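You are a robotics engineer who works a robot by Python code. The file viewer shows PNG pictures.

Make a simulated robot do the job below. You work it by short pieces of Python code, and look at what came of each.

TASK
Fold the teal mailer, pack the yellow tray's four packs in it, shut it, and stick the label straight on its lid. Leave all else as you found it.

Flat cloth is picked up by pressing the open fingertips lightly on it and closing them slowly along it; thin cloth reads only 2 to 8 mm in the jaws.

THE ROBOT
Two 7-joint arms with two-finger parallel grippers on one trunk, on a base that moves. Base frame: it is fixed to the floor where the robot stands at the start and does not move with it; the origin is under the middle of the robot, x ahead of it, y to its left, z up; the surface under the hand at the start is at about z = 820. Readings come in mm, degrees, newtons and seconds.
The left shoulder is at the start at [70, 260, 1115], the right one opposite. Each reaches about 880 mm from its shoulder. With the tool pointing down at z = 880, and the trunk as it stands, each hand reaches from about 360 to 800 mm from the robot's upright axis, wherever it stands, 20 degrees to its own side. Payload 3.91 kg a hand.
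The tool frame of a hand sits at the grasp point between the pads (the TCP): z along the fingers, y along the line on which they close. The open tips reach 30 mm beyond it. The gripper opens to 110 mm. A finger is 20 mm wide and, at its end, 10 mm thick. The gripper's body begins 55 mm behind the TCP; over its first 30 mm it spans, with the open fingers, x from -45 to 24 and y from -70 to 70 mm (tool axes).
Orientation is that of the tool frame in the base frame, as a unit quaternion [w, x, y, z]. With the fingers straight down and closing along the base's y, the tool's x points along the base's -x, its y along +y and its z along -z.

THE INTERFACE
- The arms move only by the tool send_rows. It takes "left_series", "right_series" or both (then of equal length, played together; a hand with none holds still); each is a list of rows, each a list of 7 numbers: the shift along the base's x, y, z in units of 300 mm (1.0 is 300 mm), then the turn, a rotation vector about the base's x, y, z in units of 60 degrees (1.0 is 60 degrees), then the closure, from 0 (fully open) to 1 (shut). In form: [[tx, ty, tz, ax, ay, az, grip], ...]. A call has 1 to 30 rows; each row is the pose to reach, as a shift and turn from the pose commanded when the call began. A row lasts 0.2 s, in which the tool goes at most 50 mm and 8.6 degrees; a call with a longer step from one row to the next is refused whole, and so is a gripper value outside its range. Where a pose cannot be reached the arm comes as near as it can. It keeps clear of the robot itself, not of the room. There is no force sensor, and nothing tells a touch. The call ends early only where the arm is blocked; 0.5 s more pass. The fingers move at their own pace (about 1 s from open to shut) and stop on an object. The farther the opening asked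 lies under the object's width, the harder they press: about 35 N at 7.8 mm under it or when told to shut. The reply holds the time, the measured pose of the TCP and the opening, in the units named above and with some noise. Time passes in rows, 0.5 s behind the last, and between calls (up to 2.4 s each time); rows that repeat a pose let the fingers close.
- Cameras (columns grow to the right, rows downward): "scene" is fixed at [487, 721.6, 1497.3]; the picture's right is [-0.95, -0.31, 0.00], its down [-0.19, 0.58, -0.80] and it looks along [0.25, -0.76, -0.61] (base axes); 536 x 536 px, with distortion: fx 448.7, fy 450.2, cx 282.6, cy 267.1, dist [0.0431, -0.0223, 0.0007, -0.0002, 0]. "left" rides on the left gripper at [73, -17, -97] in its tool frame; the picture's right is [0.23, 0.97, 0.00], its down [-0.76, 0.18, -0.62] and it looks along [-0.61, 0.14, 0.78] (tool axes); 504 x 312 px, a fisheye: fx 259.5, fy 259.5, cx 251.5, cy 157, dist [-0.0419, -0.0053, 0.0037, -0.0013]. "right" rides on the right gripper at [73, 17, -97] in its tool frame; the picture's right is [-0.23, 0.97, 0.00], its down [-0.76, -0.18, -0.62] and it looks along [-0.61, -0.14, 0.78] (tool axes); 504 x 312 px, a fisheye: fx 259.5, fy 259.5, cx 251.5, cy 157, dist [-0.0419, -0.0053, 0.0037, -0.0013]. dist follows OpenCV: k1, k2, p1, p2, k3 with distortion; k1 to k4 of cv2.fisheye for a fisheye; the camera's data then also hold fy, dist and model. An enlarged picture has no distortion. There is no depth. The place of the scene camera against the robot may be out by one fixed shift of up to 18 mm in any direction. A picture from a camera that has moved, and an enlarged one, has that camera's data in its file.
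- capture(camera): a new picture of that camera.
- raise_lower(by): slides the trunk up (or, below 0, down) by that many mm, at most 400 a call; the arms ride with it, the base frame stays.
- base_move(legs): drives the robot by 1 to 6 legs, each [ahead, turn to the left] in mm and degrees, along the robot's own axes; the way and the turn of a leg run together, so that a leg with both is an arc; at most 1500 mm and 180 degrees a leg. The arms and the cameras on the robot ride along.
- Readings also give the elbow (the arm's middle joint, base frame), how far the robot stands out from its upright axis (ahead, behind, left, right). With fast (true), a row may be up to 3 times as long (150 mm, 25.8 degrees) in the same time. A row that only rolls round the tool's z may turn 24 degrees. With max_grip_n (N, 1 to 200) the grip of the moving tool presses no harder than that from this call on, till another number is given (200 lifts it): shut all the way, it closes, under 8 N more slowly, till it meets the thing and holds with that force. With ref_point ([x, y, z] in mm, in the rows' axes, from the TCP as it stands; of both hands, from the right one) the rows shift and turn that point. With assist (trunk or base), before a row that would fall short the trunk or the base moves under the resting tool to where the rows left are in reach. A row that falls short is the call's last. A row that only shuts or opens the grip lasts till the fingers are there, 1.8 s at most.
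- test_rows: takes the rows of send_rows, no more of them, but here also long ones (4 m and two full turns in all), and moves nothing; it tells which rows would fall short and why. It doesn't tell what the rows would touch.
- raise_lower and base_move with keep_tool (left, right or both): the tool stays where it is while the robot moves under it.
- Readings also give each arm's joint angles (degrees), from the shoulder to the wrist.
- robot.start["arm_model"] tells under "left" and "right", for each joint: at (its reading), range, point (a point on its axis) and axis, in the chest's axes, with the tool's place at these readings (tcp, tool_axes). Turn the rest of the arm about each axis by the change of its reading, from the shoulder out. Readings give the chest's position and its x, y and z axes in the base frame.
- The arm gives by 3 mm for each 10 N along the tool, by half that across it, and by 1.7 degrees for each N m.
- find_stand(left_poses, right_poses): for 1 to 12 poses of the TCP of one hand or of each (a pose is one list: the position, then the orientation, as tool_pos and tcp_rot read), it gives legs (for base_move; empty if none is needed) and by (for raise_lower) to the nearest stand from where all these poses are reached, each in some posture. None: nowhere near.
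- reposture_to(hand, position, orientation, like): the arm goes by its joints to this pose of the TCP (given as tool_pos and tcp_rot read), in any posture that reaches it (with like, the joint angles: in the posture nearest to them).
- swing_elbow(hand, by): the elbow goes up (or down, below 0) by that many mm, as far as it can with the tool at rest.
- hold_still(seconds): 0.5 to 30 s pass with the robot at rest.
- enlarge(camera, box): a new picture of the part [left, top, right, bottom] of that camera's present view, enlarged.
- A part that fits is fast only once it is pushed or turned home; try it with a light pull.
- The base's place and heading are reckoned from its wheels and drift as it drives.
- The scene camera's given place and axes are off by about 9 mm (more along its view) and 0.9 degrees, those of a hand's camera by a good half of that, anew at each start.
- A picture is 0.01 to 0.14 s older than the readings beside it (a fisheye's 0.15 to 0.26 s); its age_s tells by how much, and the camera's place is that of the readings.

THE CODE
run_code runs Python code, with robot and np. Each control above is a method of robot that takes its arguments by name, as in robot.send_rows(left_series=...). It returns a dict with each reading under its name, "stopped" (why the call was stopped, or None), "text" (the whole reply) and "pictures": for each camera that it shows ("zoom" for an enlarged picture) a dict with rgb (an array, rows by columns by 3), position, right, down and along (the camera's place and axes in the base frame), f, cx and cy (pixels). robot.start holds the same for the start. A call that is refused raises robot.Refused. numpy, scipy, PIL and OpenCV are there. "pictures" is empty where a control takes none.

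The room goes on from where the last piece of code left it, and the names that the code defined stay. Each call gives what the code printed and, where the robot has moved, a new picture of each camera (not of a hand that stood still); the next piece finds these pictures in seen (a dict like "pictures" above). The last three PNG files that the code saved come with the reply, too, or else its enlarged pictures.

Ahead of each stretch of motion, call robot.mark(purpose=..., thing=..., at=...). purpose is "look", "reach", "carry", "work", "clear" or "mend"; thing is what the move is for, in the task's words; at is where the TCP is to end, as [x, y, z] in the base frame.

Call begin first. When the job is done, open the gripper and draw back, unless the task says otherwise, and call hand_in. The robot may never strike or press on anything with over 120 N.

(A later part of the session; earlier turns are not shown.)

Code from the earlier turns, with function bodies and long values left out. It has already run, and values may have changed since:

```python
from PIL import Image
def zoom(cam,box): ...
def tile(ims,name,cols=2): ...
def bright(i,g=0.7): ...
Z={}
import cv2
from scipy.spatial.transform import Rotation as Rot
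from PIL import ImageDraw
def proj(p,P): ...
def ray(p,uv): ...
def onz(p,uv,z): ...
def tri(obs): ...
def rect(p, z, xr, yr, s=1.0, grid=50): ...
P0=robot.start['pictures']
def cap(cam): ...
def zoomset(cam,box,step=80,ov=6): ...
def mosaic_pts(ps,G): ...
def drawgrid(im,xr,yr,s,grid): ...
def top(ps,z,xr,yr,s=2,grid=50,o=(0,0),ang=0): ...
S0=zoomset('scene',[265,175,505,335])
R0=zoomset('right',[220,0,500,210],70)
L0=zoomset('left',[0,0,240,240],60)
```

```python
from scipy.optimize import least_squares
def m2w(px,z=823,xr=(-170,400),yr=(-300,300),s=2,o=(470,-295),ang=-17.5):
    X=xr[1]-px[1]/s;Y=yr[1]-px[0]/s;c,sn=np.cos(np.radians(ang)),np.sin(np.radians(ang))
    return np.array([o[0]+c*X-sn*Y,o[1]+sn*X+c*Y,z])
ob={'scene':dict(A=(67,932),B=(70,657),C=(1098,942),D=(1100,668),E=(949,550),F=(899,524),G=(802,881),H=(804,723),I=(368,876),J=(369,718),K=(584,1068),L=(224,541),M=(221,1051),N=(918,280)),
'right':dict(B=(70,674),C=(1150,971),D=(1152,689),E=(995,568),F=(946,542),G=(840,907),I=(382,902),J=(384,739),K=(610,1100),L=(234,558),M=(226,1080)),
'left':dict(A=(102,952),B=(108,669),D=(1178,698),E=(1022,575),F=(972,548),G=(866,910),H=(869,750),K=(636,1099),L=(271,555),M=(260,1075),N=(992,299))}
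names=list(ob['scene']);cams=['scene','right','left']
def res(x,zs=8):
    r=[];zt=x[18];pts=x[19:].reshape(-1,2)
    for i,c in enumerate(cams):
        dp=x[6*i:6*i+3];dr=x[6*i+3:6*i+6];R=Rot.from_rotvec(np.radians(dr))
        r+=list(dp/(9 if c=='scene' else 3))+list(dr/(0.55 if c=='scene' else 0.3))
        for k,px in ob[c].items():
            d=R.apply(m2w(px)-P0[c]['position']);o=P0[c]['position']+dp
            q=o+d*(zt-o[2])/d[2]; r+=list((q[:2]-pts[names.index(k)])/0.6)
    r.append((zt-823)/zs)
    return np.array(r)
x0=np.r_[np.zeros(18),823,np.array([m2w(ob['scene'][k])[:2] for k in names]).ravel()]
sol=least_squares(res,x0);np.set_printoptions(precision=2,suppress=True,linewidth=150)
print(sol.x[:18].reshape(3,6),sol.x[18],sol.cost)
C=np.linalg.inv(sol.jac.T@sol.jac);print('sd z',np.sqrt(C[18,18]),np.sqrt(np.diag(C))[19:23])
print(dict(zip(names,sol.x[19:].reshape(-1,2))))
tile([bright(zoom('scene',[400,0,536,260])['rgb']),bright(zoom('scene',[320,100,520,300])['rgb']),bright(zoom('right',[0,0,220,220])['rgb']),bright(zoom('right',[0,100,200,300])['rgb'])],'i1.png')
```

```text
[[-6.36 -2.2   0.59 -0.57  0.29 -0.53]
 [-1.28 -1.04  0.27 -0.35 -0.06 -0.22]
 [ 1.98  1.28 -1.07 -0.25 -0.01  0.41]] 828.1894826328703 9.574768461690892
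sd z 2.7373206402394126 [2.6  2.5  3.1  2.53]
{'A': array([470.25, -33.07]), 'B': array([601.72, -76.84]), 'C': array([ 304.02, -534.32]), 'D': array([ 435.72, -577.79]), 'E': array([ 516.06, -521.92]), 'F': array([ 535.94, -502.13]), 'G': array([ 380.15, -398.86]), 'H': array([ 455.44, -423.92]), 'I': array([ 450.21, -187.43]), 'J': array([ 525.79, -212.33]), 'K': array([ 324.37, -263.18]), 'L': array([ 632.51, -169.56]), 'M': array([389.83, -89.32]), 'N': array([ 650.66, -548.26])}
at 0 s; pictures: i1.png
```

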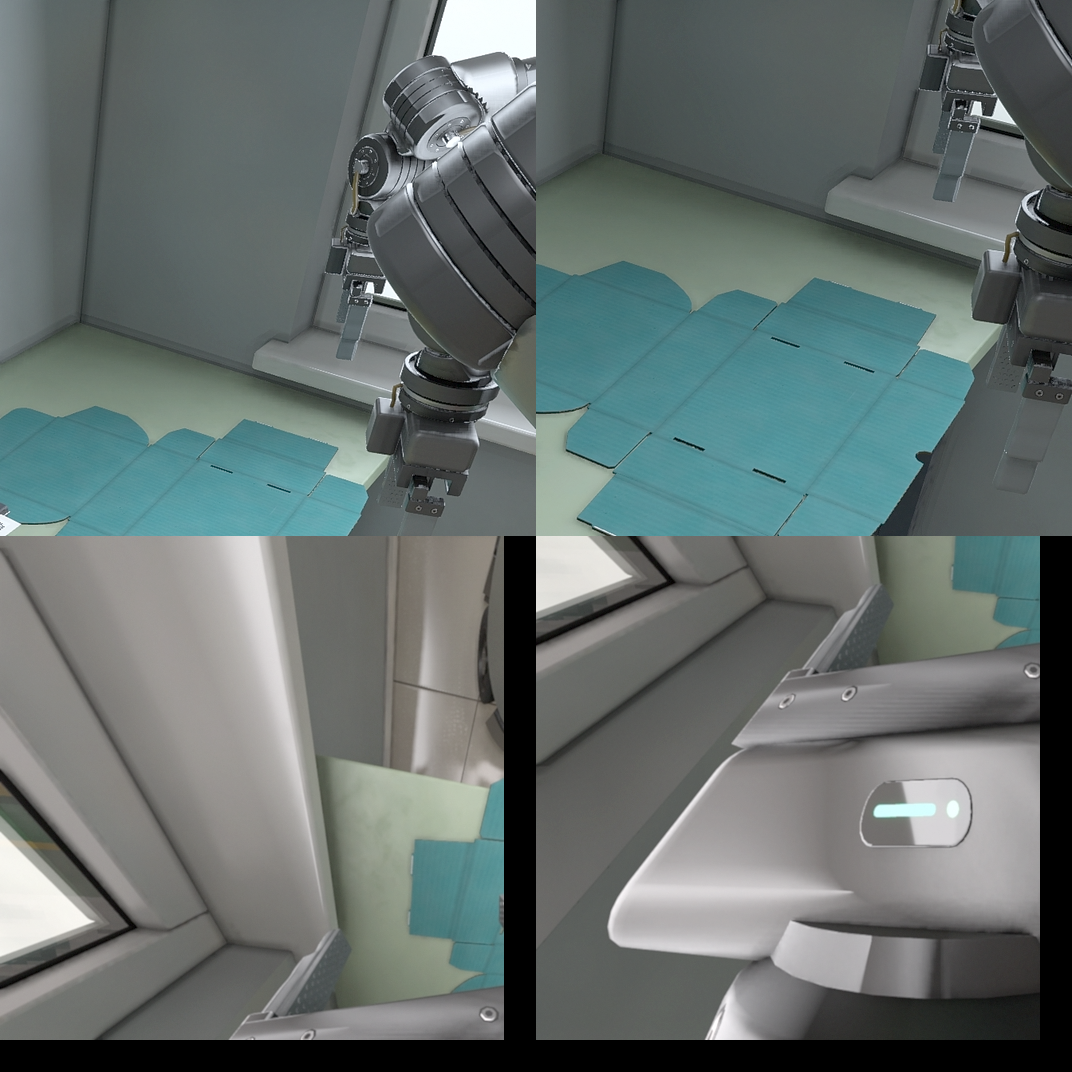

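```python
def q2R(q): return Rot.from_quat([q[1],q[2],q[3],q[0]])
def R2q(R): q=R.as_quat(); return [float(q[3]),float(q[0]),float(q[1]),float(q[2])]
def axes(p): return np.stack([p['right'],p['down'],p['along']],1)
CAL={}
def setcal(x):
    for i,c in enumerate(cams):
        A=axes(P0[c]); CAL[c]=(A.T@x[6*i:6*i+3], A.T@x[6*i+3:6*i+6])   # in the camera's own axes
setcal(sol.x)
def fix(p,cam):
    p=dict(p)
    if 'raw' not in p: p['raw']=(np.array(p['position']),axes(p))
    pos,A=p['raw']; dp,dr=CAL[cam]
    B=A@Rot.from_rotvec(np.radians(dr)).as_matrix()
    p['position']=pos+A@dp; p['right'],p['down'],p['along']=B.T; p['cam']=cam
    return p
def zoom(cam,box): return fix(robot.enlarge(camera=cam,box=[int(round(b)) for b in box])['pictures']['zoom'],cam)
def cap(cam): return fix(robot.capture(camera=cam)['pictures'][cam],cam)
za=zoom('scene',[320,100,520,300]); zb=zoom('right',[0,0,220,220])
ZT=825
def TF(P,a=-21.3):
    c,s=np.cos(np.radians(a)),np.sin(np.radians(a));P=np.asarray(P);return np.array([c*P[0]+s*P[1],-s*P[0]+c*P[1],P[2]])
print('corner',TF(onz(za,(71,152),ZT)),TF(onz(za,(428,265),ZT)))
X,e=tri([(za,(366,157)),(zb,(228,408))]);print('reveal back',TF(X),e)
X,e=tri([(za,(337,178)),(zb,(296,415))]);print('reveal front',TF(X),e)
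for z in (860,880,900): print(z,TF(onz(za,(292,192),z)),TF(onz(za,(460,243),z)),TF(onz(zb,(278,20),z)),TF(onz(zb,(328,360),z)))
sc=cap('scene')
print('edge',[TF(onz(sc,p,ZT)) for p in ((222,535),(330,403),(410,311),(490,225))])
print('edge r',[TF(onz(zb,p,ZT)) for p in ((318,221),(480,254))])
print('back wall',[TF(onz(sc,p,ZT)) for p in ((347,158),(207,232))])
zd=fix(Z['disp'],'scene')
b=[onz(zd,p,ZT) for p in ((58,358),(261,464),(439,328))];print('disp bottom',[TF(x) for x in b])
for z in (890,900,905,910): print(z,[TF(onz(zd,p,z)) for p in ((51,211),(264,313),(445,184),(243,92))])
```

```text
corner [ 992.37 -534.15  825.  ] [ 495.31 -525.58  825.  ]
reveal back [ 625.33 -622.02  891.33] [0.8, 0.8]
reveal front [ 624.89 -532.78  893.14] [0.6, 0.6]
860 [ 675.87 -534.24  860.  ] [ 469.78 -530.44  860.  ] [ 334.11 -488.03  860.  ] [ 552.34 -490.72  860.  ]
880 [ 660.52 -491.    880.  ] [ 460.9  -487.32  880.  ] [ 342.46 -479.58  880.  ] [ 543.11 -482.05  880.  ]
900 [ 645.18 -447.76  900.  ] [ 452.01 -444.2   900.  ] [ 350.81 -471.13  900.  ] [ 533.89 -473.38  900.  ]
edge [array([424.72, 674.92, 825.  ]), array([429.39, 401.77, 825.  ]), array([428.09,  88.93, 825.  ]), array([ 416.53, -389.27,  825.  ])]
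edge r [array([ 419.1 , -493.45,  825.  ]), array([ 421.09, -321.17,  825.  ])]
back wall [array([ 984.7 , -529.27,  825.  ]), array([1011.13,  150.7 ,  825.  ])]
disp bottom [array([797.55, 227.27, 825.  ]), array([690.8, 226.4, 825. ]), array([689.19, 111.46, 825.  ])]
890 [array([805.6 , 218.61, 890.  ]), array([697.32, 216.94, 890.  ]), array([695.89, 102.93, 890.  ]), array([803.33, 101.46, 890.  ])]
900 [array([795.41, 228.91, 900.  ]), array([688.92, 227.27, 900.  ]), array([687.51, 115.14, 900.  ]), array([793.18, 113.69, 900.  ])]
905 [array([790.32, 234.06, 905.  ]), array([684.72, 232.44, 905.  ]), array([683.32, 121.24, 905.  ]), array([788.1 , 119.81, 905.  ])]
910 [array([785.23, 239.21, 910.  ]), array([680.51, 237.6 , 910.  ]), array([679.13, 127.34, 910.  ]), array([783.03, 125.92, 910.  ])]
at 0 s; pictures: 063_zoom.png, 064_zoom.png
```

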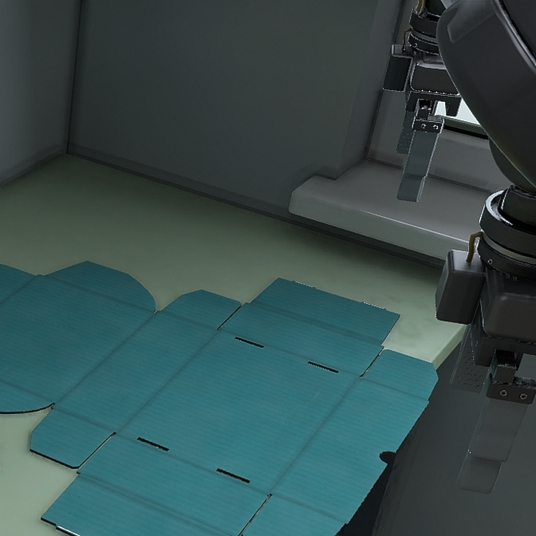

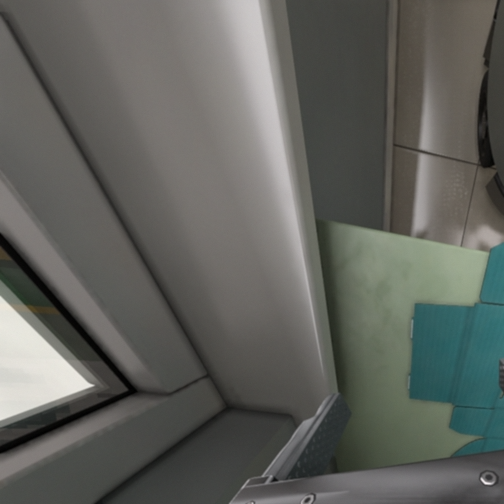

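```python
S0=[fix(p,'scene') for p in S0]
pts=dict(zip(names,sol.x[19:].reshape(-1,2)))
O0=(pts['G']+pts['H']+pts['I']+pts['J'])/4
d=(pts['A']-pts['C'])+(pts['B']-pts['D']); A0=np.degrees(np.arctan2(d[1],d[0]))-90
print(O0,A0)
Image.fromarray(bright(top(S0,828.2,(-170,380),(-280,20),3,25,O0,A0),0.7)).save('i1.png')
ST=zoomset('scene',[150,310,345,480])
Image.fromarray(bright(top(ST,845,(430,730),(300,650),3,50,(0,0),-21.3),0.9)).save('i2.png')
tile([zoom('scene',b)['rgb'] for b in ([212,320,272,380],[247,348,307,408],[160,360,220,420],[212,388,272,448])],'i3.png')
```

```text
[ 452.9  -305.63] -18.339957897990885
at 0 s; pictures: i1.png, i2.png, i3.png
```

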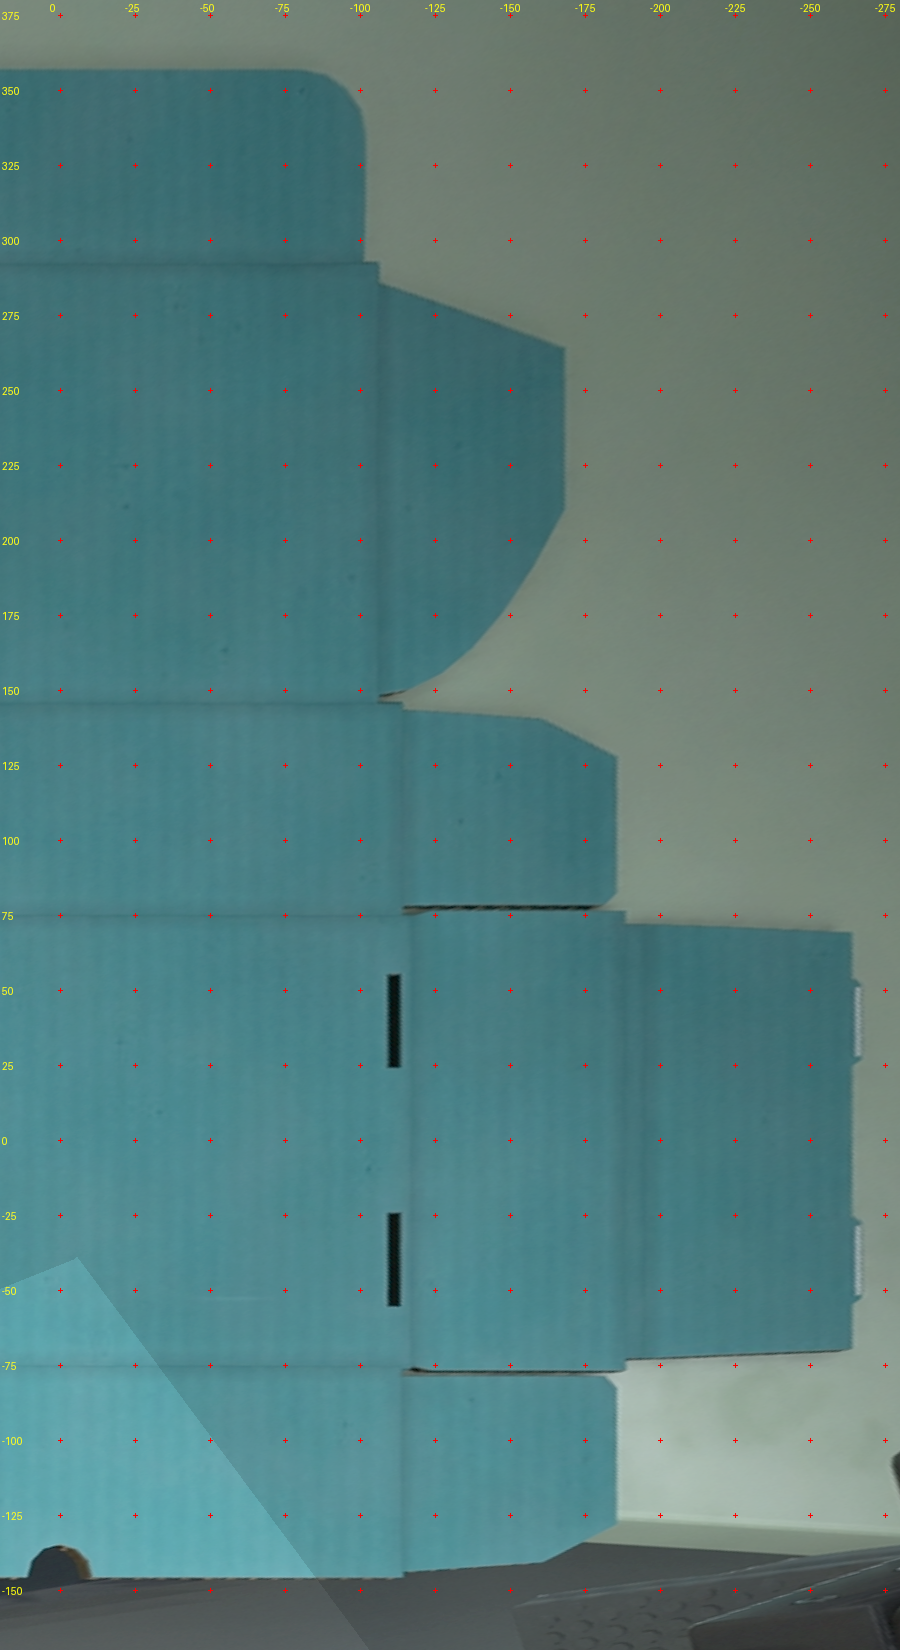

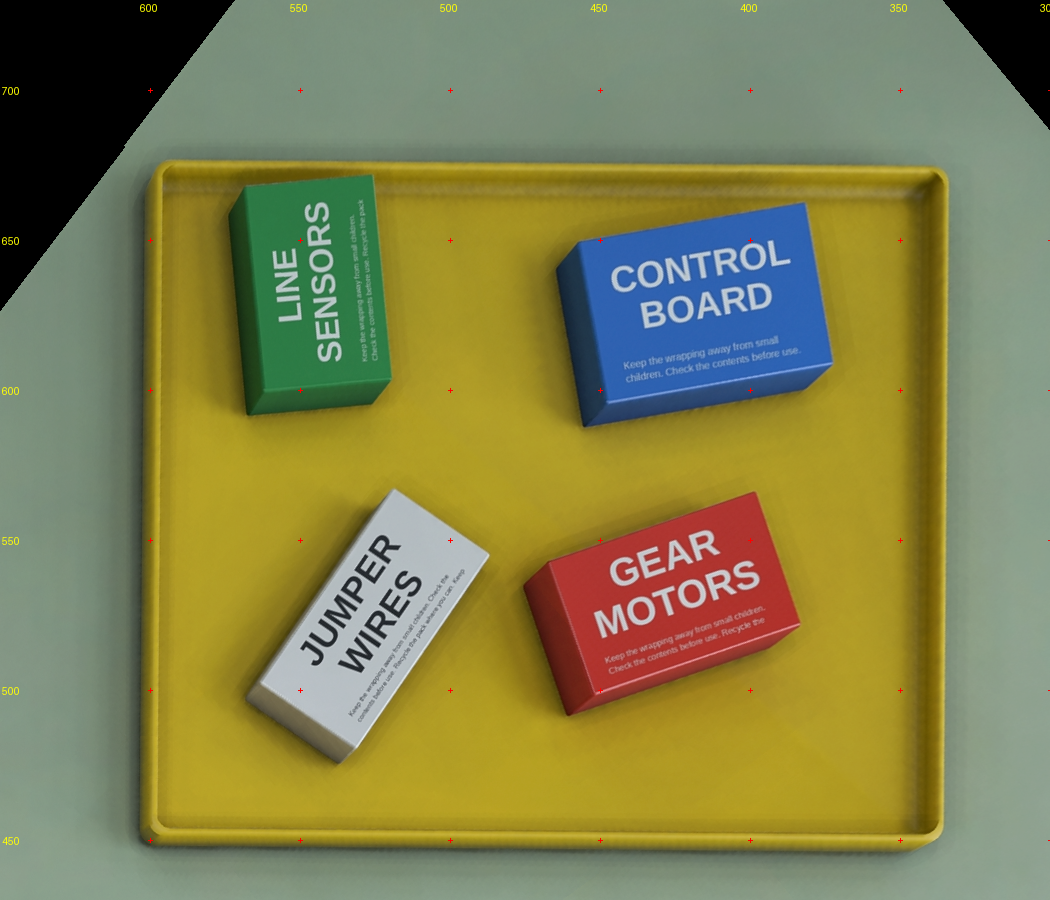

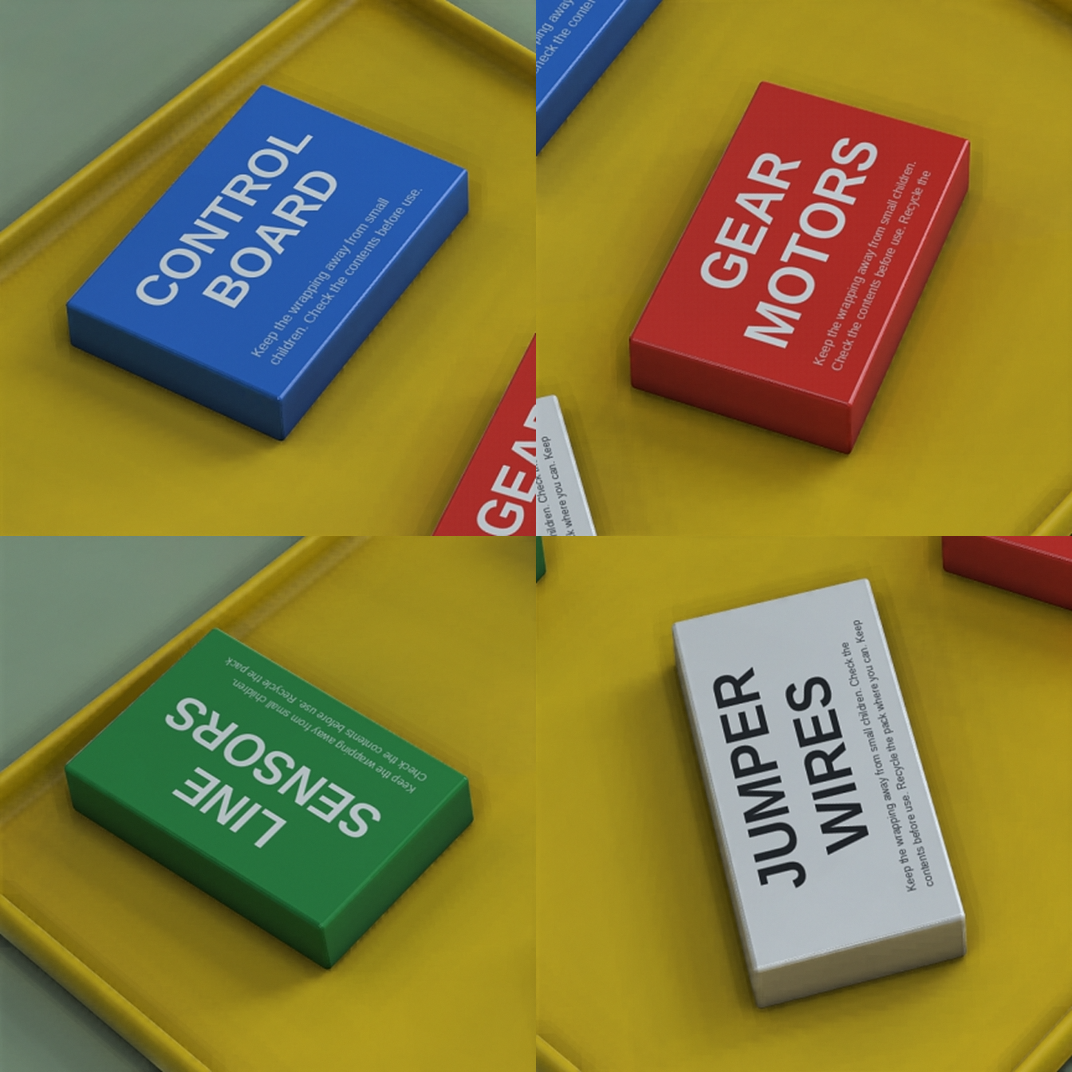

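```python
def overlay(p,segs,col=(255,0,0),im=None,w=1):
    I=Image.fromarray(p['rgb'] if im is None else im);D=ImageDraw.Draw(I)
    for s in segs:
        s=np.asarray(s,float)
        q=np.concatenate([np.linspace(s[i],s[i+1],8) for i in range(len(s)-1)])
        uv=proj(p,q)
        for i in range(len(uv)-1):
            if np.abs(uv[i:i+2]).max()<3000: D.line([tuple(uv[i]),tuple(uv[i+1])],fill=col,width=w)
    return np.array(I)
def boxsegs(lo,hi):
    c=np.array([[x,y,z] for x in (lo[0],hi[0]) for y in (lo[1],hi[1]) for z in (lo[2],hi[2])],float)
    return [c[[0,1,3,2,0]],c[[4,5,7,6,4]],c[[0,4]],c[[1,5]],c[[2,6]],c[[3,7]]]
def handsegs(pos,R,w):
    S=boxsegs((-10,w/2,-55),(10,w/2+10,30))+boxsegs((-10,-w/2-10,-55),(10,-w/2,30))+boxsegs((-45,-70,-85),(24,70,-55))
    return [R.apply(s)+pos for s in S]
st=robot.start
z1=zoom('scene',[436,170,536,290]);z2=zoom('scene',[436,70,536,190]);z3=zoom('scene',[470,225,536,291])
hs=handsegs(np.array(st['left_tool_pos']),q2R(st['left_tcp_rot']),110)+handsegs(np.array(st['right_tool_pos']),q2R(st['right_tcp_rot']),110)
tile([bright(z1['rgb'],.6),overlay(z1,hs,im=bright(z1['rgb'],.6)),bright(z2['rgb'],.6),overlay(z2,hs,im=bright(z2['rgb'],.6))],'i1.png')
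ims=[]
for c,b in (('left',[20,60,180,220]),('left',[300,100,460,260]),('right',[50,100,190,240]),('right',[320,60,480,220])):
    z=zoom(c,b);ims.append(overlay(z,hs,im=bright(z['rgb'],.8)))
tile(ims,'i2.png')
```

```text
at 0 s; pictures: i1.png, i2.png
```

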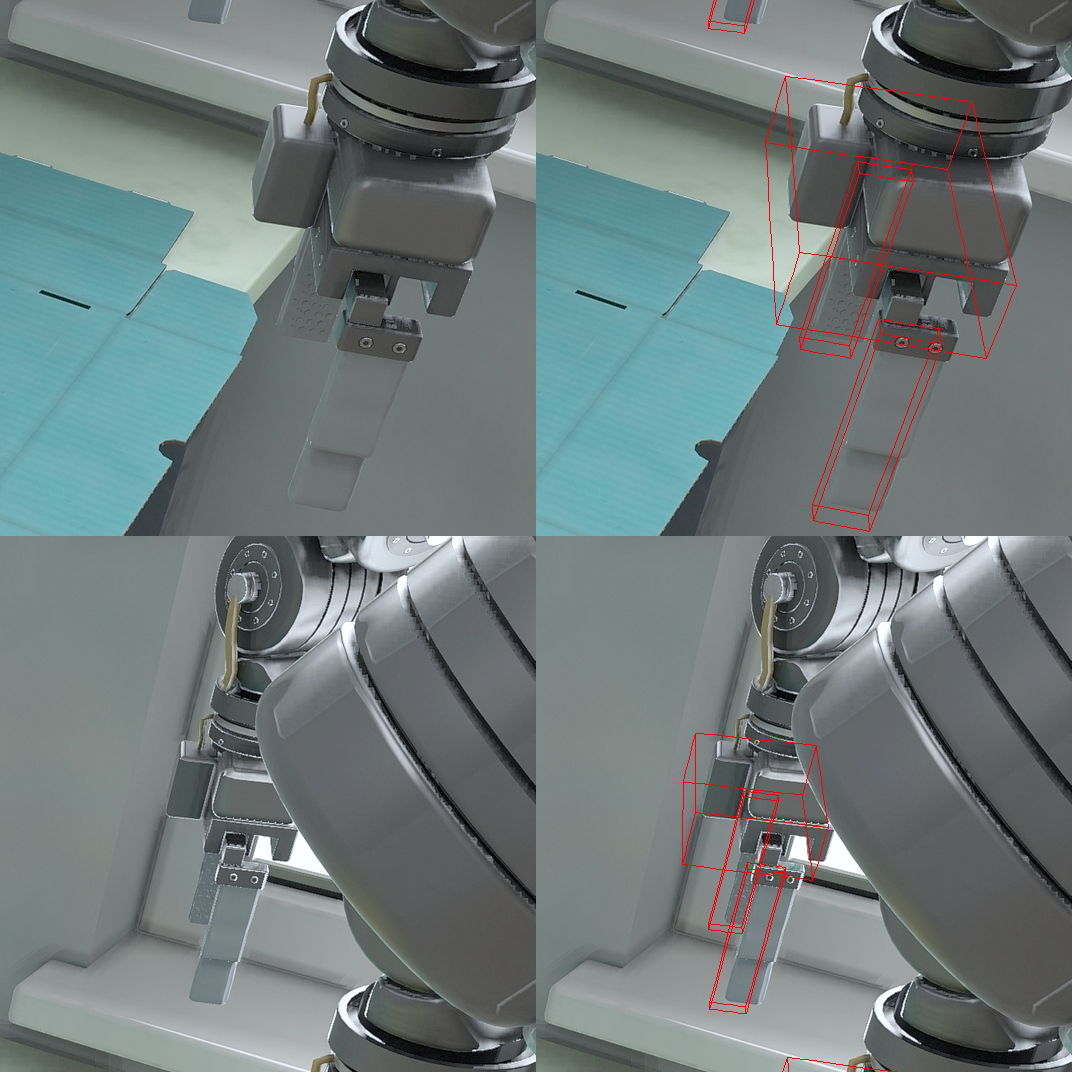

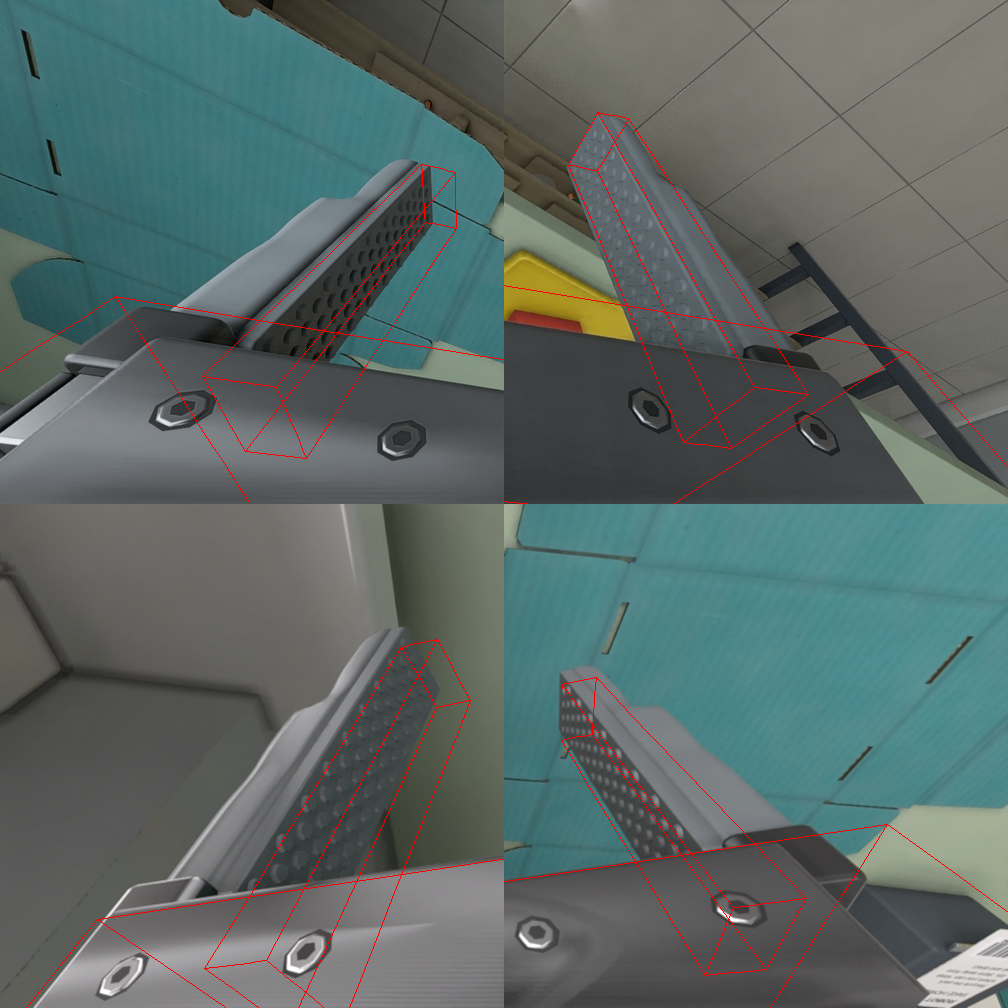

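```python
AM=robot.start['arm_model']
def rodr(a,t):
    K=np.array([[0,-a[2],a[1]],[a[2],0,-a[0]],[-a[1],a[0],0]]);return np.eye(3)+np.sin(t)*K+(1-np.cos(t))*K@K
MD={h:dict(at=np.array(m['at']),pt=np.array(m['point']),ax=np.array(m['axis'])/np.linalg.norm(m['axis'],axis=1)[:,None],tcp=np.array(m['tcp']),R=np.array(m['tool_axes']).T,lim=np.array(m['range'])) for h,m in AM.items()}
def fk(h,q):
    m=MD[h];R=np.eye(3);t=np.zeros(3);P=[];A=[]
    for i in range(7):
        P.append(R@m['pt'][i]+t);A.append(R@m['ax'][i])
        Ri=rodr(m['ax'][i],np.radians(q[i]-m['at'][i]));t=t+R@(m['pt'][i]-Ri@m['pt'][i]);R=R@Ri
    return R@m['tcp']+t,R@m['R'],np.array(P),np.array(A)
def ik(h,p,Rt,q0,it=60,mar=3,center=0.0):
    m=MD[h];q=np.array(q0,float);lo=m['lim'][:,0]+mar;hi=m['lim'][:,1]-mar
    for k in range(it):
        x,R,P,A=fk(h,q);e=np.r_[(p-x)/300,Rot.from_matrix(Rt@R.T).as_rotvec()]
        if np.abs(e).max()<5e-4 and (center==0 or k>8):break
        J=np.r_[np.cross(A,x-P).T/300,A.T];free=np.ones(7,bool)
        for _ in range(3):
            Jf=J*free;Ji=Jf.T@np.linalg.inv(Jf@Jf.T+2e-3*np.eye(6));dq=np.degrees(Ji@e)
            if center and k<it-15:
                u=(q-(lo+hi)/2)/((hi-lo)/2);dq+=(np.eye(7)-Ji@Jf)@(-center*u**5*free)
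            b=((q<=lo)&(dq<0))|((q>=hi)&(dq>0))
            if not (b&free).any():break
            free&=~b
        dq*=min(1,15/max(1e-9,np.abs(dq).max()));q=np.clip(q+dq,lo,hi)
    x,R,P,A=fk(h,q)
    return q,np.linalg.norm(p-x),np.degrees(np.linalg.norm(Rot.from_matrix(Rt@R.T).as_rotvec())),P
for h in MD:
    m=MD[h];print(h,np.linalg.norm(np.diff(m['pt'],axis=0),axis=1))
    for q in ([0]*7,[0,0,0,90,0,0,0],[0,45,0,90,0,0,0],[45,45,0,90,0,0,0],[0,45,45,90,0,0,0],[0,0,0,90,0,45,0]):
        x,R,P,A=fk(h,q);print(q,x,'z',R[:,2],'x',R[:,0],'el',P[3],'wr',P[5])
r=robot.test_rows(right_series=[[0,0.5,0,0,0,0,0],[0.2,0.9,-0.3,0,-0.7,0,0]]);print(r)
```

```text
left [ 72.3  113.45 266.74 234.12  77.57  55.  ]
[0, 0, 0, 0, 0, 0, 0] [  69.89  260.4  -878.05] z [ 0. -0. -1.] x [-1. -0. -0.] el [ 100.93  260.43 -378.41] wr [  69.89  260.37 -688.05]
[0, 0, 0, 90, 0, 0, 0] [ 600.56  260.48 -409.45] z [1. 0. 0.] x [ 0. -0. -1.] el [ 100.93  260.43 -378.41] wr [ 410.56  260.41 -409.45]
[0, 45, 0, 90, 0, 0, 0] [ 600.55  549.98 -289.49] z [1. 0. 0.] x [-0.    0.71 -0.71] el [ 100.92  527.99 -267.56] wr [ 410.55  549.93 -289.53]
[45, 45, 0, 90, 0, 0, 0] [649.77 550.07 170.5 ] z [0.71 0.   0.71] x [ 0.5   0.71 -0.5 ] el [ 280.98  528.01 -167.28] wr [515.45 549.99  36.12]
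[0, 45, 45, 90, 0, 0, 0] [445.04 815.3  -24.24] z [0.71 0.5  0.5 ] x [-0.    0.71 -0.71] el [  91.78  543.47 -252.08] wr [ 310.74  720.25 -119.25]
[0, 0, 0, 90, 0, 45, 0] [ 544.91  260.47 -275.1 ] z [0.71 0.   0.71] x [ 0.71 -0.   -0.71] el [ 100.93  260.43 -378.41] wr [ 410.56  260.41 -409.45]
right [ 72.4  113.56 266.72 234.13  77.53  55.  ]
[0, 0, 0, 0, 0, 0, 0] [  70.04 -260.08 -877.97] z [ 0. -0. -1.] x [-1. -0. -0.] el [ 100.97 -260.05 -378.36] wr [  70.09 -260.14 -687.97]
[0, 0, 0, 90, 0, 0, 0] [ 600.58 -259.93 -409.29] z [ 1. -0.  0.] x [ 0. -0. -1.] el [ 100.97 -260.05 -378.36] wr [ 410.58 -260.05 -409.24]
[0, 45, 0, 90, 0, 0, 0] [ 600.56 -549.46 -289.33] z [ 1. -0.  0.] x [ 0.   -0.71 -0.71] el [ 100.95 -527.62 -267.4 ] wr [ 410.56 -549.48 -289.22]
[45, 45, 0, 90, 0, 0, 0] [ 649.85 -549.37  170.7 ] z [0.71 0.   0.71] x [ 0.5  -0.71 -0.5 ] el [ 281.06 -527.6  -167.08] wr [ 515.42 -549.42   36.42]
[0, 45, 45, 90, 0, 0, 0] [ 445.19 -814.76  -23.93] z [ 0.71 -0.5   0.5 ] x [ 0.   -0.71 -0.71] el [  91.86 -543.15 -251.87] wr [ 310.77 -719.78 -118.86]
[0, 0, 0, 90, 0, 45, 0] [ 544.97 -259.9  -274.92] z [0.71 0.   0.71] x [ 0.71 -0.   -0.71] el [ 100.97 -260.05 -378.36] wr [ 410.58 -260.05 -409.24]
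{'stopped': None, 'text': 'right hand would fall short: row 2 (row 2: joint 2, 4 at its end (1 is at the shoulder); short by 125.0 mm and 33.0 degrees; the last pose is in reach with the trunk moved by 150.0 mm; with assist the robot looks for a place from which the rows are in reach)', 'right hand would fall short': 'row 2 (row 2: joint 2, 4 at its end (1 is at the shoulder); short by 125.0 mm and 33.0 degrees; the last pose is in reach with the trunk moved by 150.0 mm; with assist the robot looks for a place from which the rows are in reach)', 'pictures': {}}
at 0 s; pictures: scene
```

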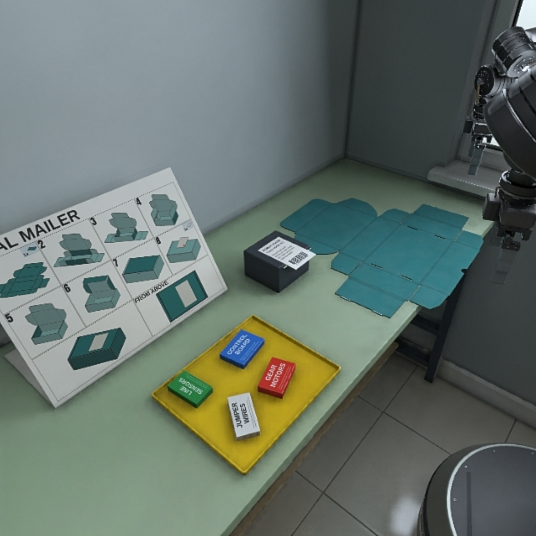

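```python
import time
TA=-21.9; ZT=824.8
RT=Rot.from_euler('z',TA,degrees=True).as_matrix()
def T2W(p): return np.asarray(p,float)@RT.T+[0,0,ZT]     # table frame: u ahead, v left, z over the table
def W2T(p): return (np.asarray(p,float)-[0,0,ZT])@RT
def Rz(a): return rodr([0,0,1],np.radians(a))
def Rx(a): return rodr([1,0,0],np.radians(a))
def Ry(a): return rodr([0,1,0],np.radians(a))
RH=np.array([[0,0,1],[0,1,0],[-1,0,0]],float)   # level, pointing ahead, camera under
def ori(yaw,pitch,roll=0): return Rz(yaw)@Ry(pitch)@RH@Rz(roll)
# ---- blank
TH=3.0
def blank(a):
    """panels as 3D outlines (mid-plane) in the box frame; a: fold angles"""
    g=lambda k:a.get(k,0.);out={}
    def H(R,p): p=np.array(p,float);M=np.eye(4);M[:3,:3]=R;M[:3,3]=p-R@p;return M
    def put(n,M,poly): P=np.array([[x,y,0,1] for x,y in poly]);out[n]=(P@M.T)[:,:3]+[0,0,TH/2]
    I=np.eye(4);put('floor',I,[(-75,-117.3),(75,-117.3),(75,117.3),(-75,117.3)])
    MF=H(Ry(g('F')),(-75,0,0));MB=H(Ry(-g('B')),(75,0,0))
    put('F',MF,[(-75,-114),(-146,-114),(-146,114),(-75,114)]);put('B',MB,[(75,-114),(146,-114),(146,114),(75,114)])
    ML=MB@H(Ry(-g('lid')),(146,0,0));put('lid',ML,[(146,-106.5),(292.5,-106.5),(292.5,106.5),(146,106.5)])
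    put('tuck',ML@H(Ry(-g('tuck')),(292.5,0,0)),[(292.5,-102),(337,-102),(351,-95),(357,-80),(357,80),(351,95),(337,102),(292.5,102)])
    for s,n in ((1,'L'),(-1,'R')):
        ear=[(78.5,114.3),(78.5,181),(83,186),(128,186),(140.5,160),(143.5,114.3)]
        put('eF'+n,MF@H(Rx(s*g('eF'+n)),(0,s*114.3,0)),[(-x,s*y) for x,y in ear])
        put('eB'+n,MB@H(Rx(s*g('eB'+n)),(0,s*114.3,0)),[(x,s*y) for x,y in ear])
        M=H(Rx(s*g('S'+n)),(0,s*117.3,0));put('S'+n,M,[(-77,s*117.3),(77,s*117.3),(77,s*188.5),(-77,s*188.5)])
        M=M@H(Rx(s*g('I'+n)/2),(0,s*188.5,0));put('sp'+n,M,[(-72.5,s*188.5),(72.5,s*188.5),(72.5,s*194.7),(-72.5,s*194.7)])
        M=M@H(Rx(s*g('I'+n)/2),(0,s*194.7,0));put('I'+n,M,[(-72.5,s*194.7),(72.5,s*194.7),(69.5,s*264.3),(-69.5,s*264.3)])
        put('d'+n,ML@H(Rx(s*g('d'+n)),(0,s*106.5,0)),[(x,s*y) for x,y in [(148,106.5),(150,115),(156,127),(165,138),(178,149),(210,168.5),(264,168.5),(286,106.5)]])
    return out
BOX=dict(o=W2T([O0[0],O0[1],ZT]),a=A0-TA)
def B2T(p,B=None): B=B or BOX;return np.asarray(p,float)@Rz(B['a']).T+B['o']
def T2B(p,B=None): B=B or BOX;return (np.asarray(p,float)-B['o'])@Rz(B['a'])
def B2W(p,B=None): return T2W(B2T(p,B))
def W2B(p,B=None): return T2B(W2T(p),B)
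print(BOX)
print('edge',[W2T(onz(sc,p,ZT)) for p in ((222,535),(330,403),(410,311),(490,225))],[W2T(onz(zb,p,ZT)) for p in ((318,221),(480,254))])
print('wall',W2T(onz(za,(71,152),ZT)),W2T(onz(za,(428,265),ZT)),'sill',W2T(onz(zb,(278,20),888)),W2T(onz(zb,(328,360),888)))
print('disp',[W2T(onz(zd,p,899)) for p in ((51,211),(264,313),(445,184),(243,92))])
print('label',[W2T(onz(zd,p,900)) for p in ((136,210),(363,323),(483,233),(259,130))])
def blanksegs(a,B=None): return [B2W(np.r_[P,P[:1]],B) for P in blank(a).values()]
z=zoom('scene',[270,150,500,380]);Image.fromarray(overlay(z,blanksegs({}))).save('i1.png')
tile([zoom('left',[150,0,462,312])['rgb'],zoom('left',[330,0,504,200])['rgb'],zoom('right',[300,0,504,120])['rgb'],bright(zoom('scene',[330,300,536,536])['rgb'])],'i2.png')
```

```text
{'o': array([ 534.21, -114.65,    0.  ]), 'a': np.float64(3.5600421020091133)}
edge [array([417.7 , 679.28,   0.  ]), array([425.23, 406.11,  -0.  ]), array([427.21,  93.19,   0.  ]), array([ 420.65, -385.25,    0.  ])] [array([ 424.23, -489.11,    0.  ]), array([ 424.42, -316.7 ,    0.  ])]
wall [ 998.15 -524.13    0.  ] [ 500.88 -520.77    0.  ] sill [ 350.77 -472.55   63.2 ] [ 544.4  -472.91   63.2 ]
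disp [array([794.  , 236.21,  74.2 ]), array([687.35, 233.45,  74.2 ]), array([687.11, 121.12,  74.2 ]), array([792.97, 120.78,  74.2 ])]
label [array([768.01, 215.23,  75.2 ]), array([654.49, 215.55,  75.2 ]), array([654.68, 139.96,  75.2 ]), array([768.12, 139.99,  75.2 ])]
at 0 s; pictures: i1.png, i2.png
```

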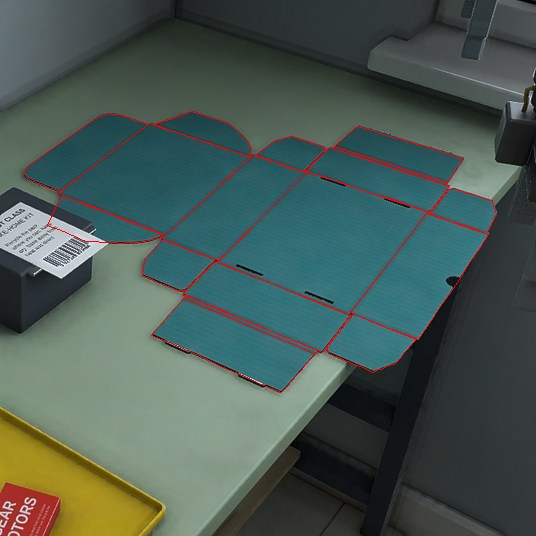

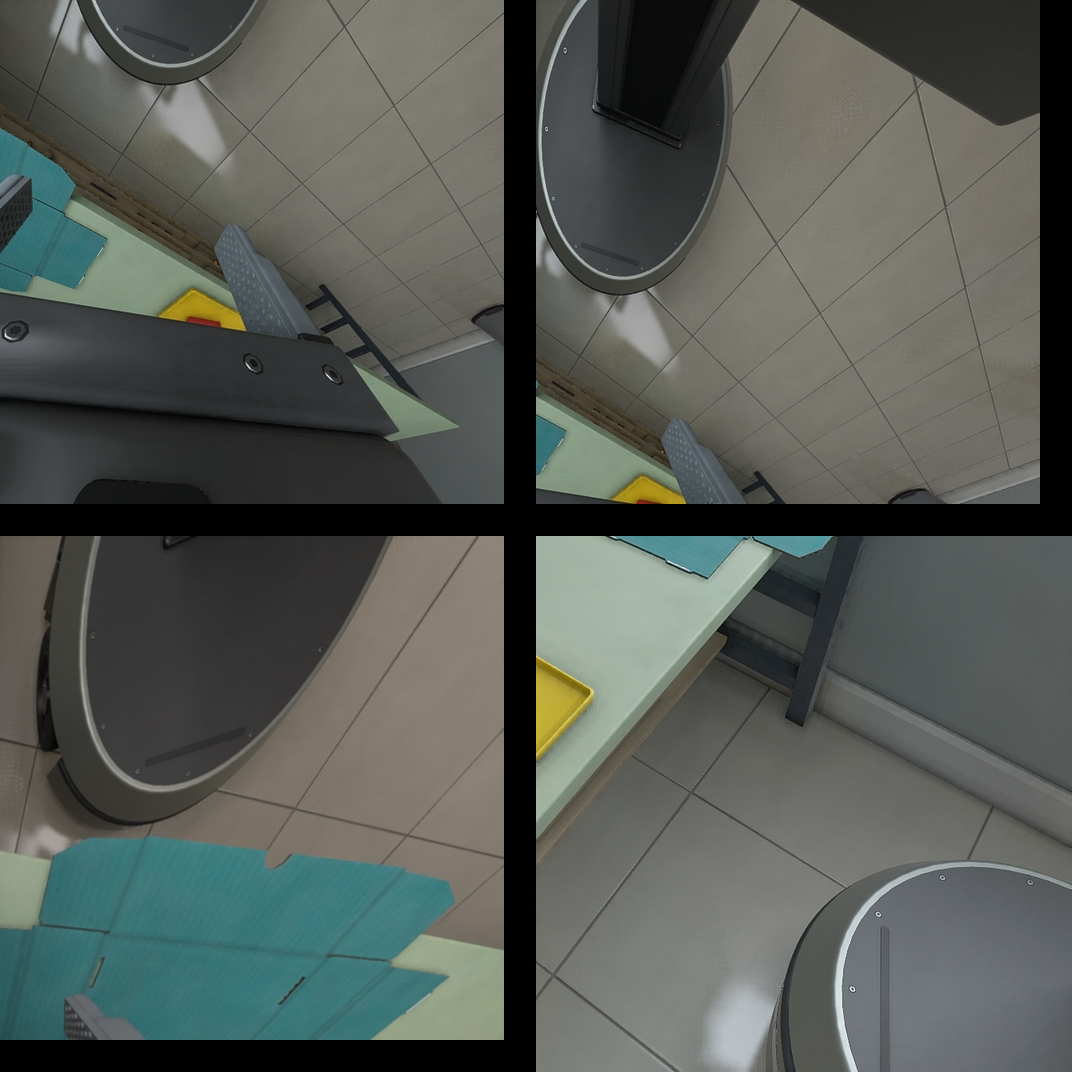

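```python
def tip2tcp(tip,R): return np.asarray(tip,float)-30*R[:,2]
def solve(h,pT,RTl,chest,hd=0,q0=None,center=6):
    Rc=Rz(hd)
    if q0 is None: q0=[10,25,0,80,0,-50,0]
    q,e,a,P=ik(h,(np.asarray(pT,float)-chest)@Rc,Rc.T@RTl,q0,it=80,center=center)
    return q,e,a,P@Rc.T+chest
keys=[('left','pinch0',(415,-70,2),(-35,0,90)),('left','pinch0b',(415,-70,2),(-35,0,-90)),('left','pinch1',(345,-30,2),(-35,0,90)),('left','pinch2',(345,-30,100),(-35,0,90)),
('left','hold1',(470,-65,3),(-20,45,0)),('left','hold2',(470,-55,3),(-90,60,0)),
('right','flap0',(680,-220,10),(70,35,90)),('right','flap0b',(680,-220,10),(70,35,-90)),('right','flap0c',(680,-220,10),(70,40,0)),('right','flap0d',(680,-220,10),(70,35,180)),('right','flap1',(475,-220,130),(90,15,-90)),('right','flap1b',(475,-220,130),(90,15,90)),
('right','fw0',(335,-130,-12),(30,0,0)),('right','fw1',(420,-130,55),(30,30,0)),('right','ear',(380,-240,35),(45,50,0)),('right','earb',(555,-235,35),(90,35,90)),('right','earb2',(555,-235,35),(90,35,-90)),
('right','sw0',(415,-315,-12),(20,10,0)),('right','sw1',(450,-200,120),(10,50,0)),('right','sw2',(455,-190,20),(0,78,0))]
for cz in (290,390,490):
    print('chest z',cz)
    for h,n,tip,o in keys:
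        R=ori(*o);q,e,a,P=solve(h,tip2tcp(tip,R),R,np.array([0,0,cz]))
        print(h[0],n.ljust(8),q.round(),'err',round(e),round(a),'el',P[3].round(),'wr',P[5].round())
```

```text
chest z 290
l pinch0   [ -3.   9. -60. 122.  28. -21. -99.] err 0 0 el [ 63. 291. -88.] wr [235.  56.   2.]
l pinch0b  [-26. -19. -20. 122. -23. -21.  72.] err 0 0 el [-60. 129. -42.] wr [235.  56.   2.]
l pinch1   [ -17.   14.  -57.  131.   24.  -16. -105.] err 0 0 el [-26. 324. -72.] wr [165.  96.   2.]
l pinch2   [ -29.   -7.  -41.  141.   -0.  -30. -113.] err 21 2 el [-89. 197. -49.] wr [171.  81.  78.]
l hold1    [  33.    1.  -61.  122.   -7. -103.   52.] err 0 0 el [288. 240. -20.] wr [324. -12. 159.]
l hold2    [  20.  -20.  -30.  107.   36. -112.  -85.] err 45 10 el [217. 116. -29.] wr [443.  36. 150.]
r flap0    [  59.  -17.   63.   72.   -7. -112.   -5.] err 22 2 el [ 394. -178.  110.] wr [ 629. -380.  126.]
r flap0b   [ 62.  36. -45.  63. -70.  12. -55.] err 0 0 el [ 361. -466.  160.] wr [ 618. -389.  136.]
r flap0c   [ 62.  32. -37.  60. -79.   2.  32.] err 0 0 el [ 372. -448.  157.] wr [ 622. -378.  151.]
r flap0d   [  57.  -16.   56.   71.    8. -112.   76.] err 22 2 el [ 391. -182.  103.] wr [ 630. -380.  126.]
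r flap1    [ 42.  57. -26. 106. -64.  39. -39.] err 0 0 el [ 237. -568.  144.] wr [ 475. -432.  187.]
r flap1b   [  56.  -20.   76.  105.  -11. -112.  -20.] err 208 55 el [ 378. -159.   92.] wr [ 473. -451.  136.]
r fw0      [-41.   5.   0. 138. -27.  -4.   6.] err 0 0 el [-156. -291.  -14.] wr [ 145. -240.  -12.]
r fw1      [ 18.  23. -13. 141. -81. -55.  93.] err 74 4 el [ 208. -400.  -35.] wr [ 321. -228.  120.]
r ear      [ 31.  59. -18. 141. -81. -11. 103.] err 48 5 el [ 199. -580.  131.] wr [ 335. -368.  188.]
r earb     [  51.  -19.   57.   76.   -4. -112.  -19.] err 140 16 el [ 366. -159.   74.] wr [ 608. -353.   89.]
r earb2    [ 61.  47. -48.  82. -79.  26. -58.] err 0 0 el [ 318. -523.  175.] wr [ 555. -415.  161.]
r sw0      [-29.  16.  28. 135. -41. -12.  37.] err 0 0 el [ -78. -382.  -38.] wr [ 211. -389.   26.]
r sw1      [  18.  -20.    8.  141.  -19. -112.   -6.] err 81 7 el [ 209. -135.  -40.] wr [ 354. -214.  219.]
r sw2      [  10.    1.  -12.  130.    0. -112.   12.] err 81 16 el [ 164. -257.  -78.] wr [ 380. -201.  139.]
chest z 390
l pinch0   [ -3.  12. -63. 105.  29.  -4. -89.] err 0 0 el [ 67. 309.  13.] wr [235.  56.   2.]
l pinch0b  [-25. -19. -11. 105. -30.  -5.  67.] err 0 0 el [-54. 132.  55.] wr [235.  56.   2.]
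l pinch1   [-14.  17. -60. 113.  27.   1. -94.] err 0 0 el [ -7. 347.  28.] wr [165.  96.   2.]
l pinch2   [ -17.   14.  -57.  131.   24.  -16. -105.] err 0 0 el [-26. 325.  28.] wr [165.  96. 100.]
l hold1    [  47.    6. -102.  110.   57.  -90.   30.] err 0 0 el [343. 269. 127.] wr [324. -12. 159.]
l hold2    [ 25. -20.  -3.  76. -81. -79.   4.] err 82 9 el [249. 129.  82.] wr [476.  15. 128.]
r flap0    [  56.  -11.   80.   57.  -44. -107.   16.] err 0 0 el [ 385. -216.  183.] wr [ 619. -389.  136.]
r flap0b   [ 58.  33. -53.  50. -62.  18. -66.] err 0 0 el [ 361. -443.  229.] wr [ 618. -389.  136.]
r flap0c   [ 54.  24. -20.  40. -80. -11.   9.] err 0 0 el [ 371. -403.  209.] wr [ 622. -378.  151.]
r flap0d   [  53.  -11.   52.   60.   36. -107.   46.] err 0 0 el [ 381. -211.  178.] wr [ 618. -389.  136.]
r flap1    [ 36.  55. -35.  98. -61.  39. -54.] err 0 0 el [ 227. -559.  217.] wr [ 475. -432.  187.]
r flap1b   [  53.  -20.   73.   68.    7. -112.  -36.] err 210 18 el [ 368. -158.  177.] wr [ 592. -358.   98.]
r fw0      [-39.   8.  -5. 118. -22.  11.  -1.] err 0 0 el [-141. -307.   78.] wr [ 145. -240.  -12.]
r fw1      [ -2.  36. -40. 141.  -0. -58.  31.] err 2 0 el [  85. -469.   73.] wr [ 256. -225.  164.]
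r ear      [  77.   71. -118.  141.  -16.  -36.   80.] err 3 0 el [ 214. -608.  342.] wr [ 283. -341.  202.]
r earb     [  54.   -4.   72.   43.  -30. -112.   -6.] err 103 1 el [ 382. -266.  174.] wr [ 638. -413.  103.]
r earb2    [ 54.  44. -53.  72. -74.  25. -70.] err 0 0 el [ 315. -505.  235.] wr [ 555. -415.  161.]
r sw0      [-30.  14.  20. 118. -32.  -0.  20.] err 0 0 el [ -88. -363.   60.] wr [ 211. -389.   26.]
r sw1      [  10.   -3.   -7.  141.    0. -112.   -3.] err 30 1 el [ 163. -236.   23.] wr [ 340. -220.  278.]
r sw2      [   7.    5.  -18.  124.    8. -112.   12.] err 39 6 el [ 148. -284.   19.] wr [ 392. -197.  191.]
chest z 490
l pinch0   [ -1.   9. -65.  82.  31.  12. -79.] err 0 0 el [ 78. 291. 112.] wr [235.  56.   2.]
l pinch0b  [-19. -19.  -3.  82. -37.  11.  59.] err 0 0 el [-17. 137. 142.] wr [235.  56.   2.]
l pinch1   [-11.  15. -63.  91.  30.  16. -84.] err 0 0 el [ 15. 331. 121.] wr [165.  96.   2.]
l pinch2   [-14.  17. -60. 113.  27.   1. -94.] err 0 0 el [ -7. 347. 128.] wr [165.  96. 100.]
l hold1    [  6.  -6. -57.  96.  47. -56. -13.] err 0 0 el [123. 196. 120.] wr [324. -12. 159.]
l hold2    [ 38.   5. -47.  78. -78. -38.  38.] err 0 0 el [322. 271. 207.] wr [470.  55. 193.]
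r flap0    [ 48.   3.  65.  27. -43. -80.  17.] err 0 0 el [ 358. -306.  247.] wr [ 618. -389.  136.]
r flap0b   [ 60.  22. -78.  23. -47.  42. -69.] err 0 0 el [ 387. -372.  314.] wr [ 618. -389.  136.]
r flap0c   [ 51.  12.  39.  12. -57. -59. -52.] err 0 0 el [ 369. -356.  277.] wr [ 622. -378.  151.]
r flap0d   [ 54.  -5.  69.  37.  26. -88.  42.] err 0 0 el [ 383. -254.  276.] wr [ 618. -389.  136.]
r flap1    [ 36.  51. -49.  84. -56.  42. -68.] err 0 0 el [ 236. -541.  296.] wr [ 475. -432.  187.]
r flap1b   [  45.  -20.   77.   68.    2. -112.  -41.] err 154 16 el [ 335. -159.  237.] wr [ 538. -361.  117.]
r fw0      [-32.   9. -10.  96. -19.  27.  -6.] err 0 0 el [-102. -315.  156.] wr [ 145. -240.  -12.]
r fw1      [-21.   5.  -3. 125. -32. -40.  12.] err 0 0 el [ -37. -292.  127.] wr [ 255. -225.  165.]
r ear      [-10.  31.   3. 127. -73. -36.  54.] err 0 0 el [  44. -459.  168.] wr [ 280. -340.  203.]
r earb     [  44.   -8.   62.   55.   -0. -112.  -36.] err 40 1 el [ 341. -233.  226.] wr [ 580. -411.  136.]
r earb2    [ 53.  38. -66.  55. -65.  32. -82.] err 0 0 el [ 330. -471.  311.] wr [ 555. -415.  161.]
r sw0      [-27.  15.  12.  97. -27.  14.   9.] err 0 0 el [ -66. -365.  151.] wr [ 211. -389.   26.]
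r sw1      [ -7. -12.   3. 137.  -8. -91. -10.] err 0 0 el [  54. -181.  119.] wr [ 311. -225.  288.]
r sw2      [   5.    2.  -15.  114.    2. -107.   13.] err 0 0 el [ 133. -268.  116.] wr [ 409. -190.  235.]
at 0 s; pictures: none, as the robot has not moved
```

```python
rng=np.random.default_rng(0)
def margin(h,q): 
    l=MD[h]['lim'];return np.minimum(q-l[:,0],l[:,1]-q).min()
seeds=[[10,25,0,80,0,-50,0],[30,45,-40,80,-30,-40,0],[30,45,40,80,30,-40,0],[0,15,0,110,0,-20,0]]
def best(h,p,R,chest,hd=0,roll=0):
    b=None
    for s in seeds:
        s=list(s);s[6]=-roll
        q,e,a,P=solve(h,p,R,chest,hd,s,center=15)
        sc_=margin(h,q)-e-a*3
        if b is None or sc_>b[0]: b=(sc_,q,e,a,P)
    return b
keys=[('left','pinch0',(415,-70,2),(-35,0,90)),('left','pinch2',(345,-30,100),(-35,0,90)),
('left','hold1',(470,-65,3),(-20,45,0)),('left','hold2',(470,-55,3),(-70,60,-30)),
('right','flap0b',(670,-220,10),(55,35,-90)),('right','flap0c',(670,-220,10),(55,40,0)),('right','flap1',(475,-220,130),(80,15,-90)),
('right','fw0',(335,-130,-12),(30,0,0)),('right','fw1',(420,-130,55),(30,30,0)),('right','ear',(380,-240,35),(45,50,0)),('right','earb2',(555,-235,35),(90,35,-90)),
('right','sw0',(415,-315,-12),(20,10,0)),('right','sw1',(450,-200,120),(10,50,0)),('right','sw2',(455,-190,20),(0,78,0)),('left','pack',(640,545,10),(0,85,0)),('left','label',(680,178,75),(0,10,90))]
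t=time.time()
for cu in (0,-50):
  for cz in (470,520,570):
    out=[]
    for h,n,tip,o in keys:
        R=ori(*o);b=best(h,tip2tcp(tip,R),R,np.array([cu,0,cz]),0,o[2]);out.append(f"{n}:{b[0]:.0f}")
    print(cu,cz,' '.join(out))
print(time.time()-t)
```

```text
0 470 pinch0:29 pinch2:27 hold1:33 hold2:24 flap0b:57 flap0c:27 flap1:45 fw0:41 fw1:15 ear:13 earb2:42 sw0:41 sw1:4 sw2:4 pack:32 label:34
0 520 pinch0:26 pinch2:36 hold1:29 hold2:21 flap0b:54 flap0c:31 flap1:52 fw0:44 fw1:24 ear:22 earb2:35 sw0:45 sw1:11 sw2:14 pack:23 label:32
0 570 pinch0:22 pinch2:35 hold1:26 hold2:28 flap0b:38 flap0c:25 flap1:50 fw0:41 fw1:34 ear:31 earb2:30 sw0:49 sw1:18 sw2:23 pack:-0 label:29
-50 470 pinch0:27 pinch2:30 hold1:31 hold2:26 flap0b:47 flap0c:27 flap1:54 fw0:46 fw1:21 ear:21 earb2:35 sw0:46 sw1:12 sw2:7 pack:0 label:32
-50 520 pinch0:25 pinch2:35 hold1:27 hold2:23 flap0b:31 flap0c:25 flap1:54 fw0:45 fw1:30 ear:29 earb2:30 sw0:51 sw1:19 sw2:16 pack:-21 label:29
-50 570 pinch0:20 pinch2:34 hold1:24 hold2:25 flap0b:1 flap0c:6 flap1:47 fw0:40 fw1:39 ear:37 earb2:10 sw0:52 sw1:25 sw2:24 pack:-43 label:26
5.990931749343872
at 0 s; pictures: none, as the robot has not moved
```

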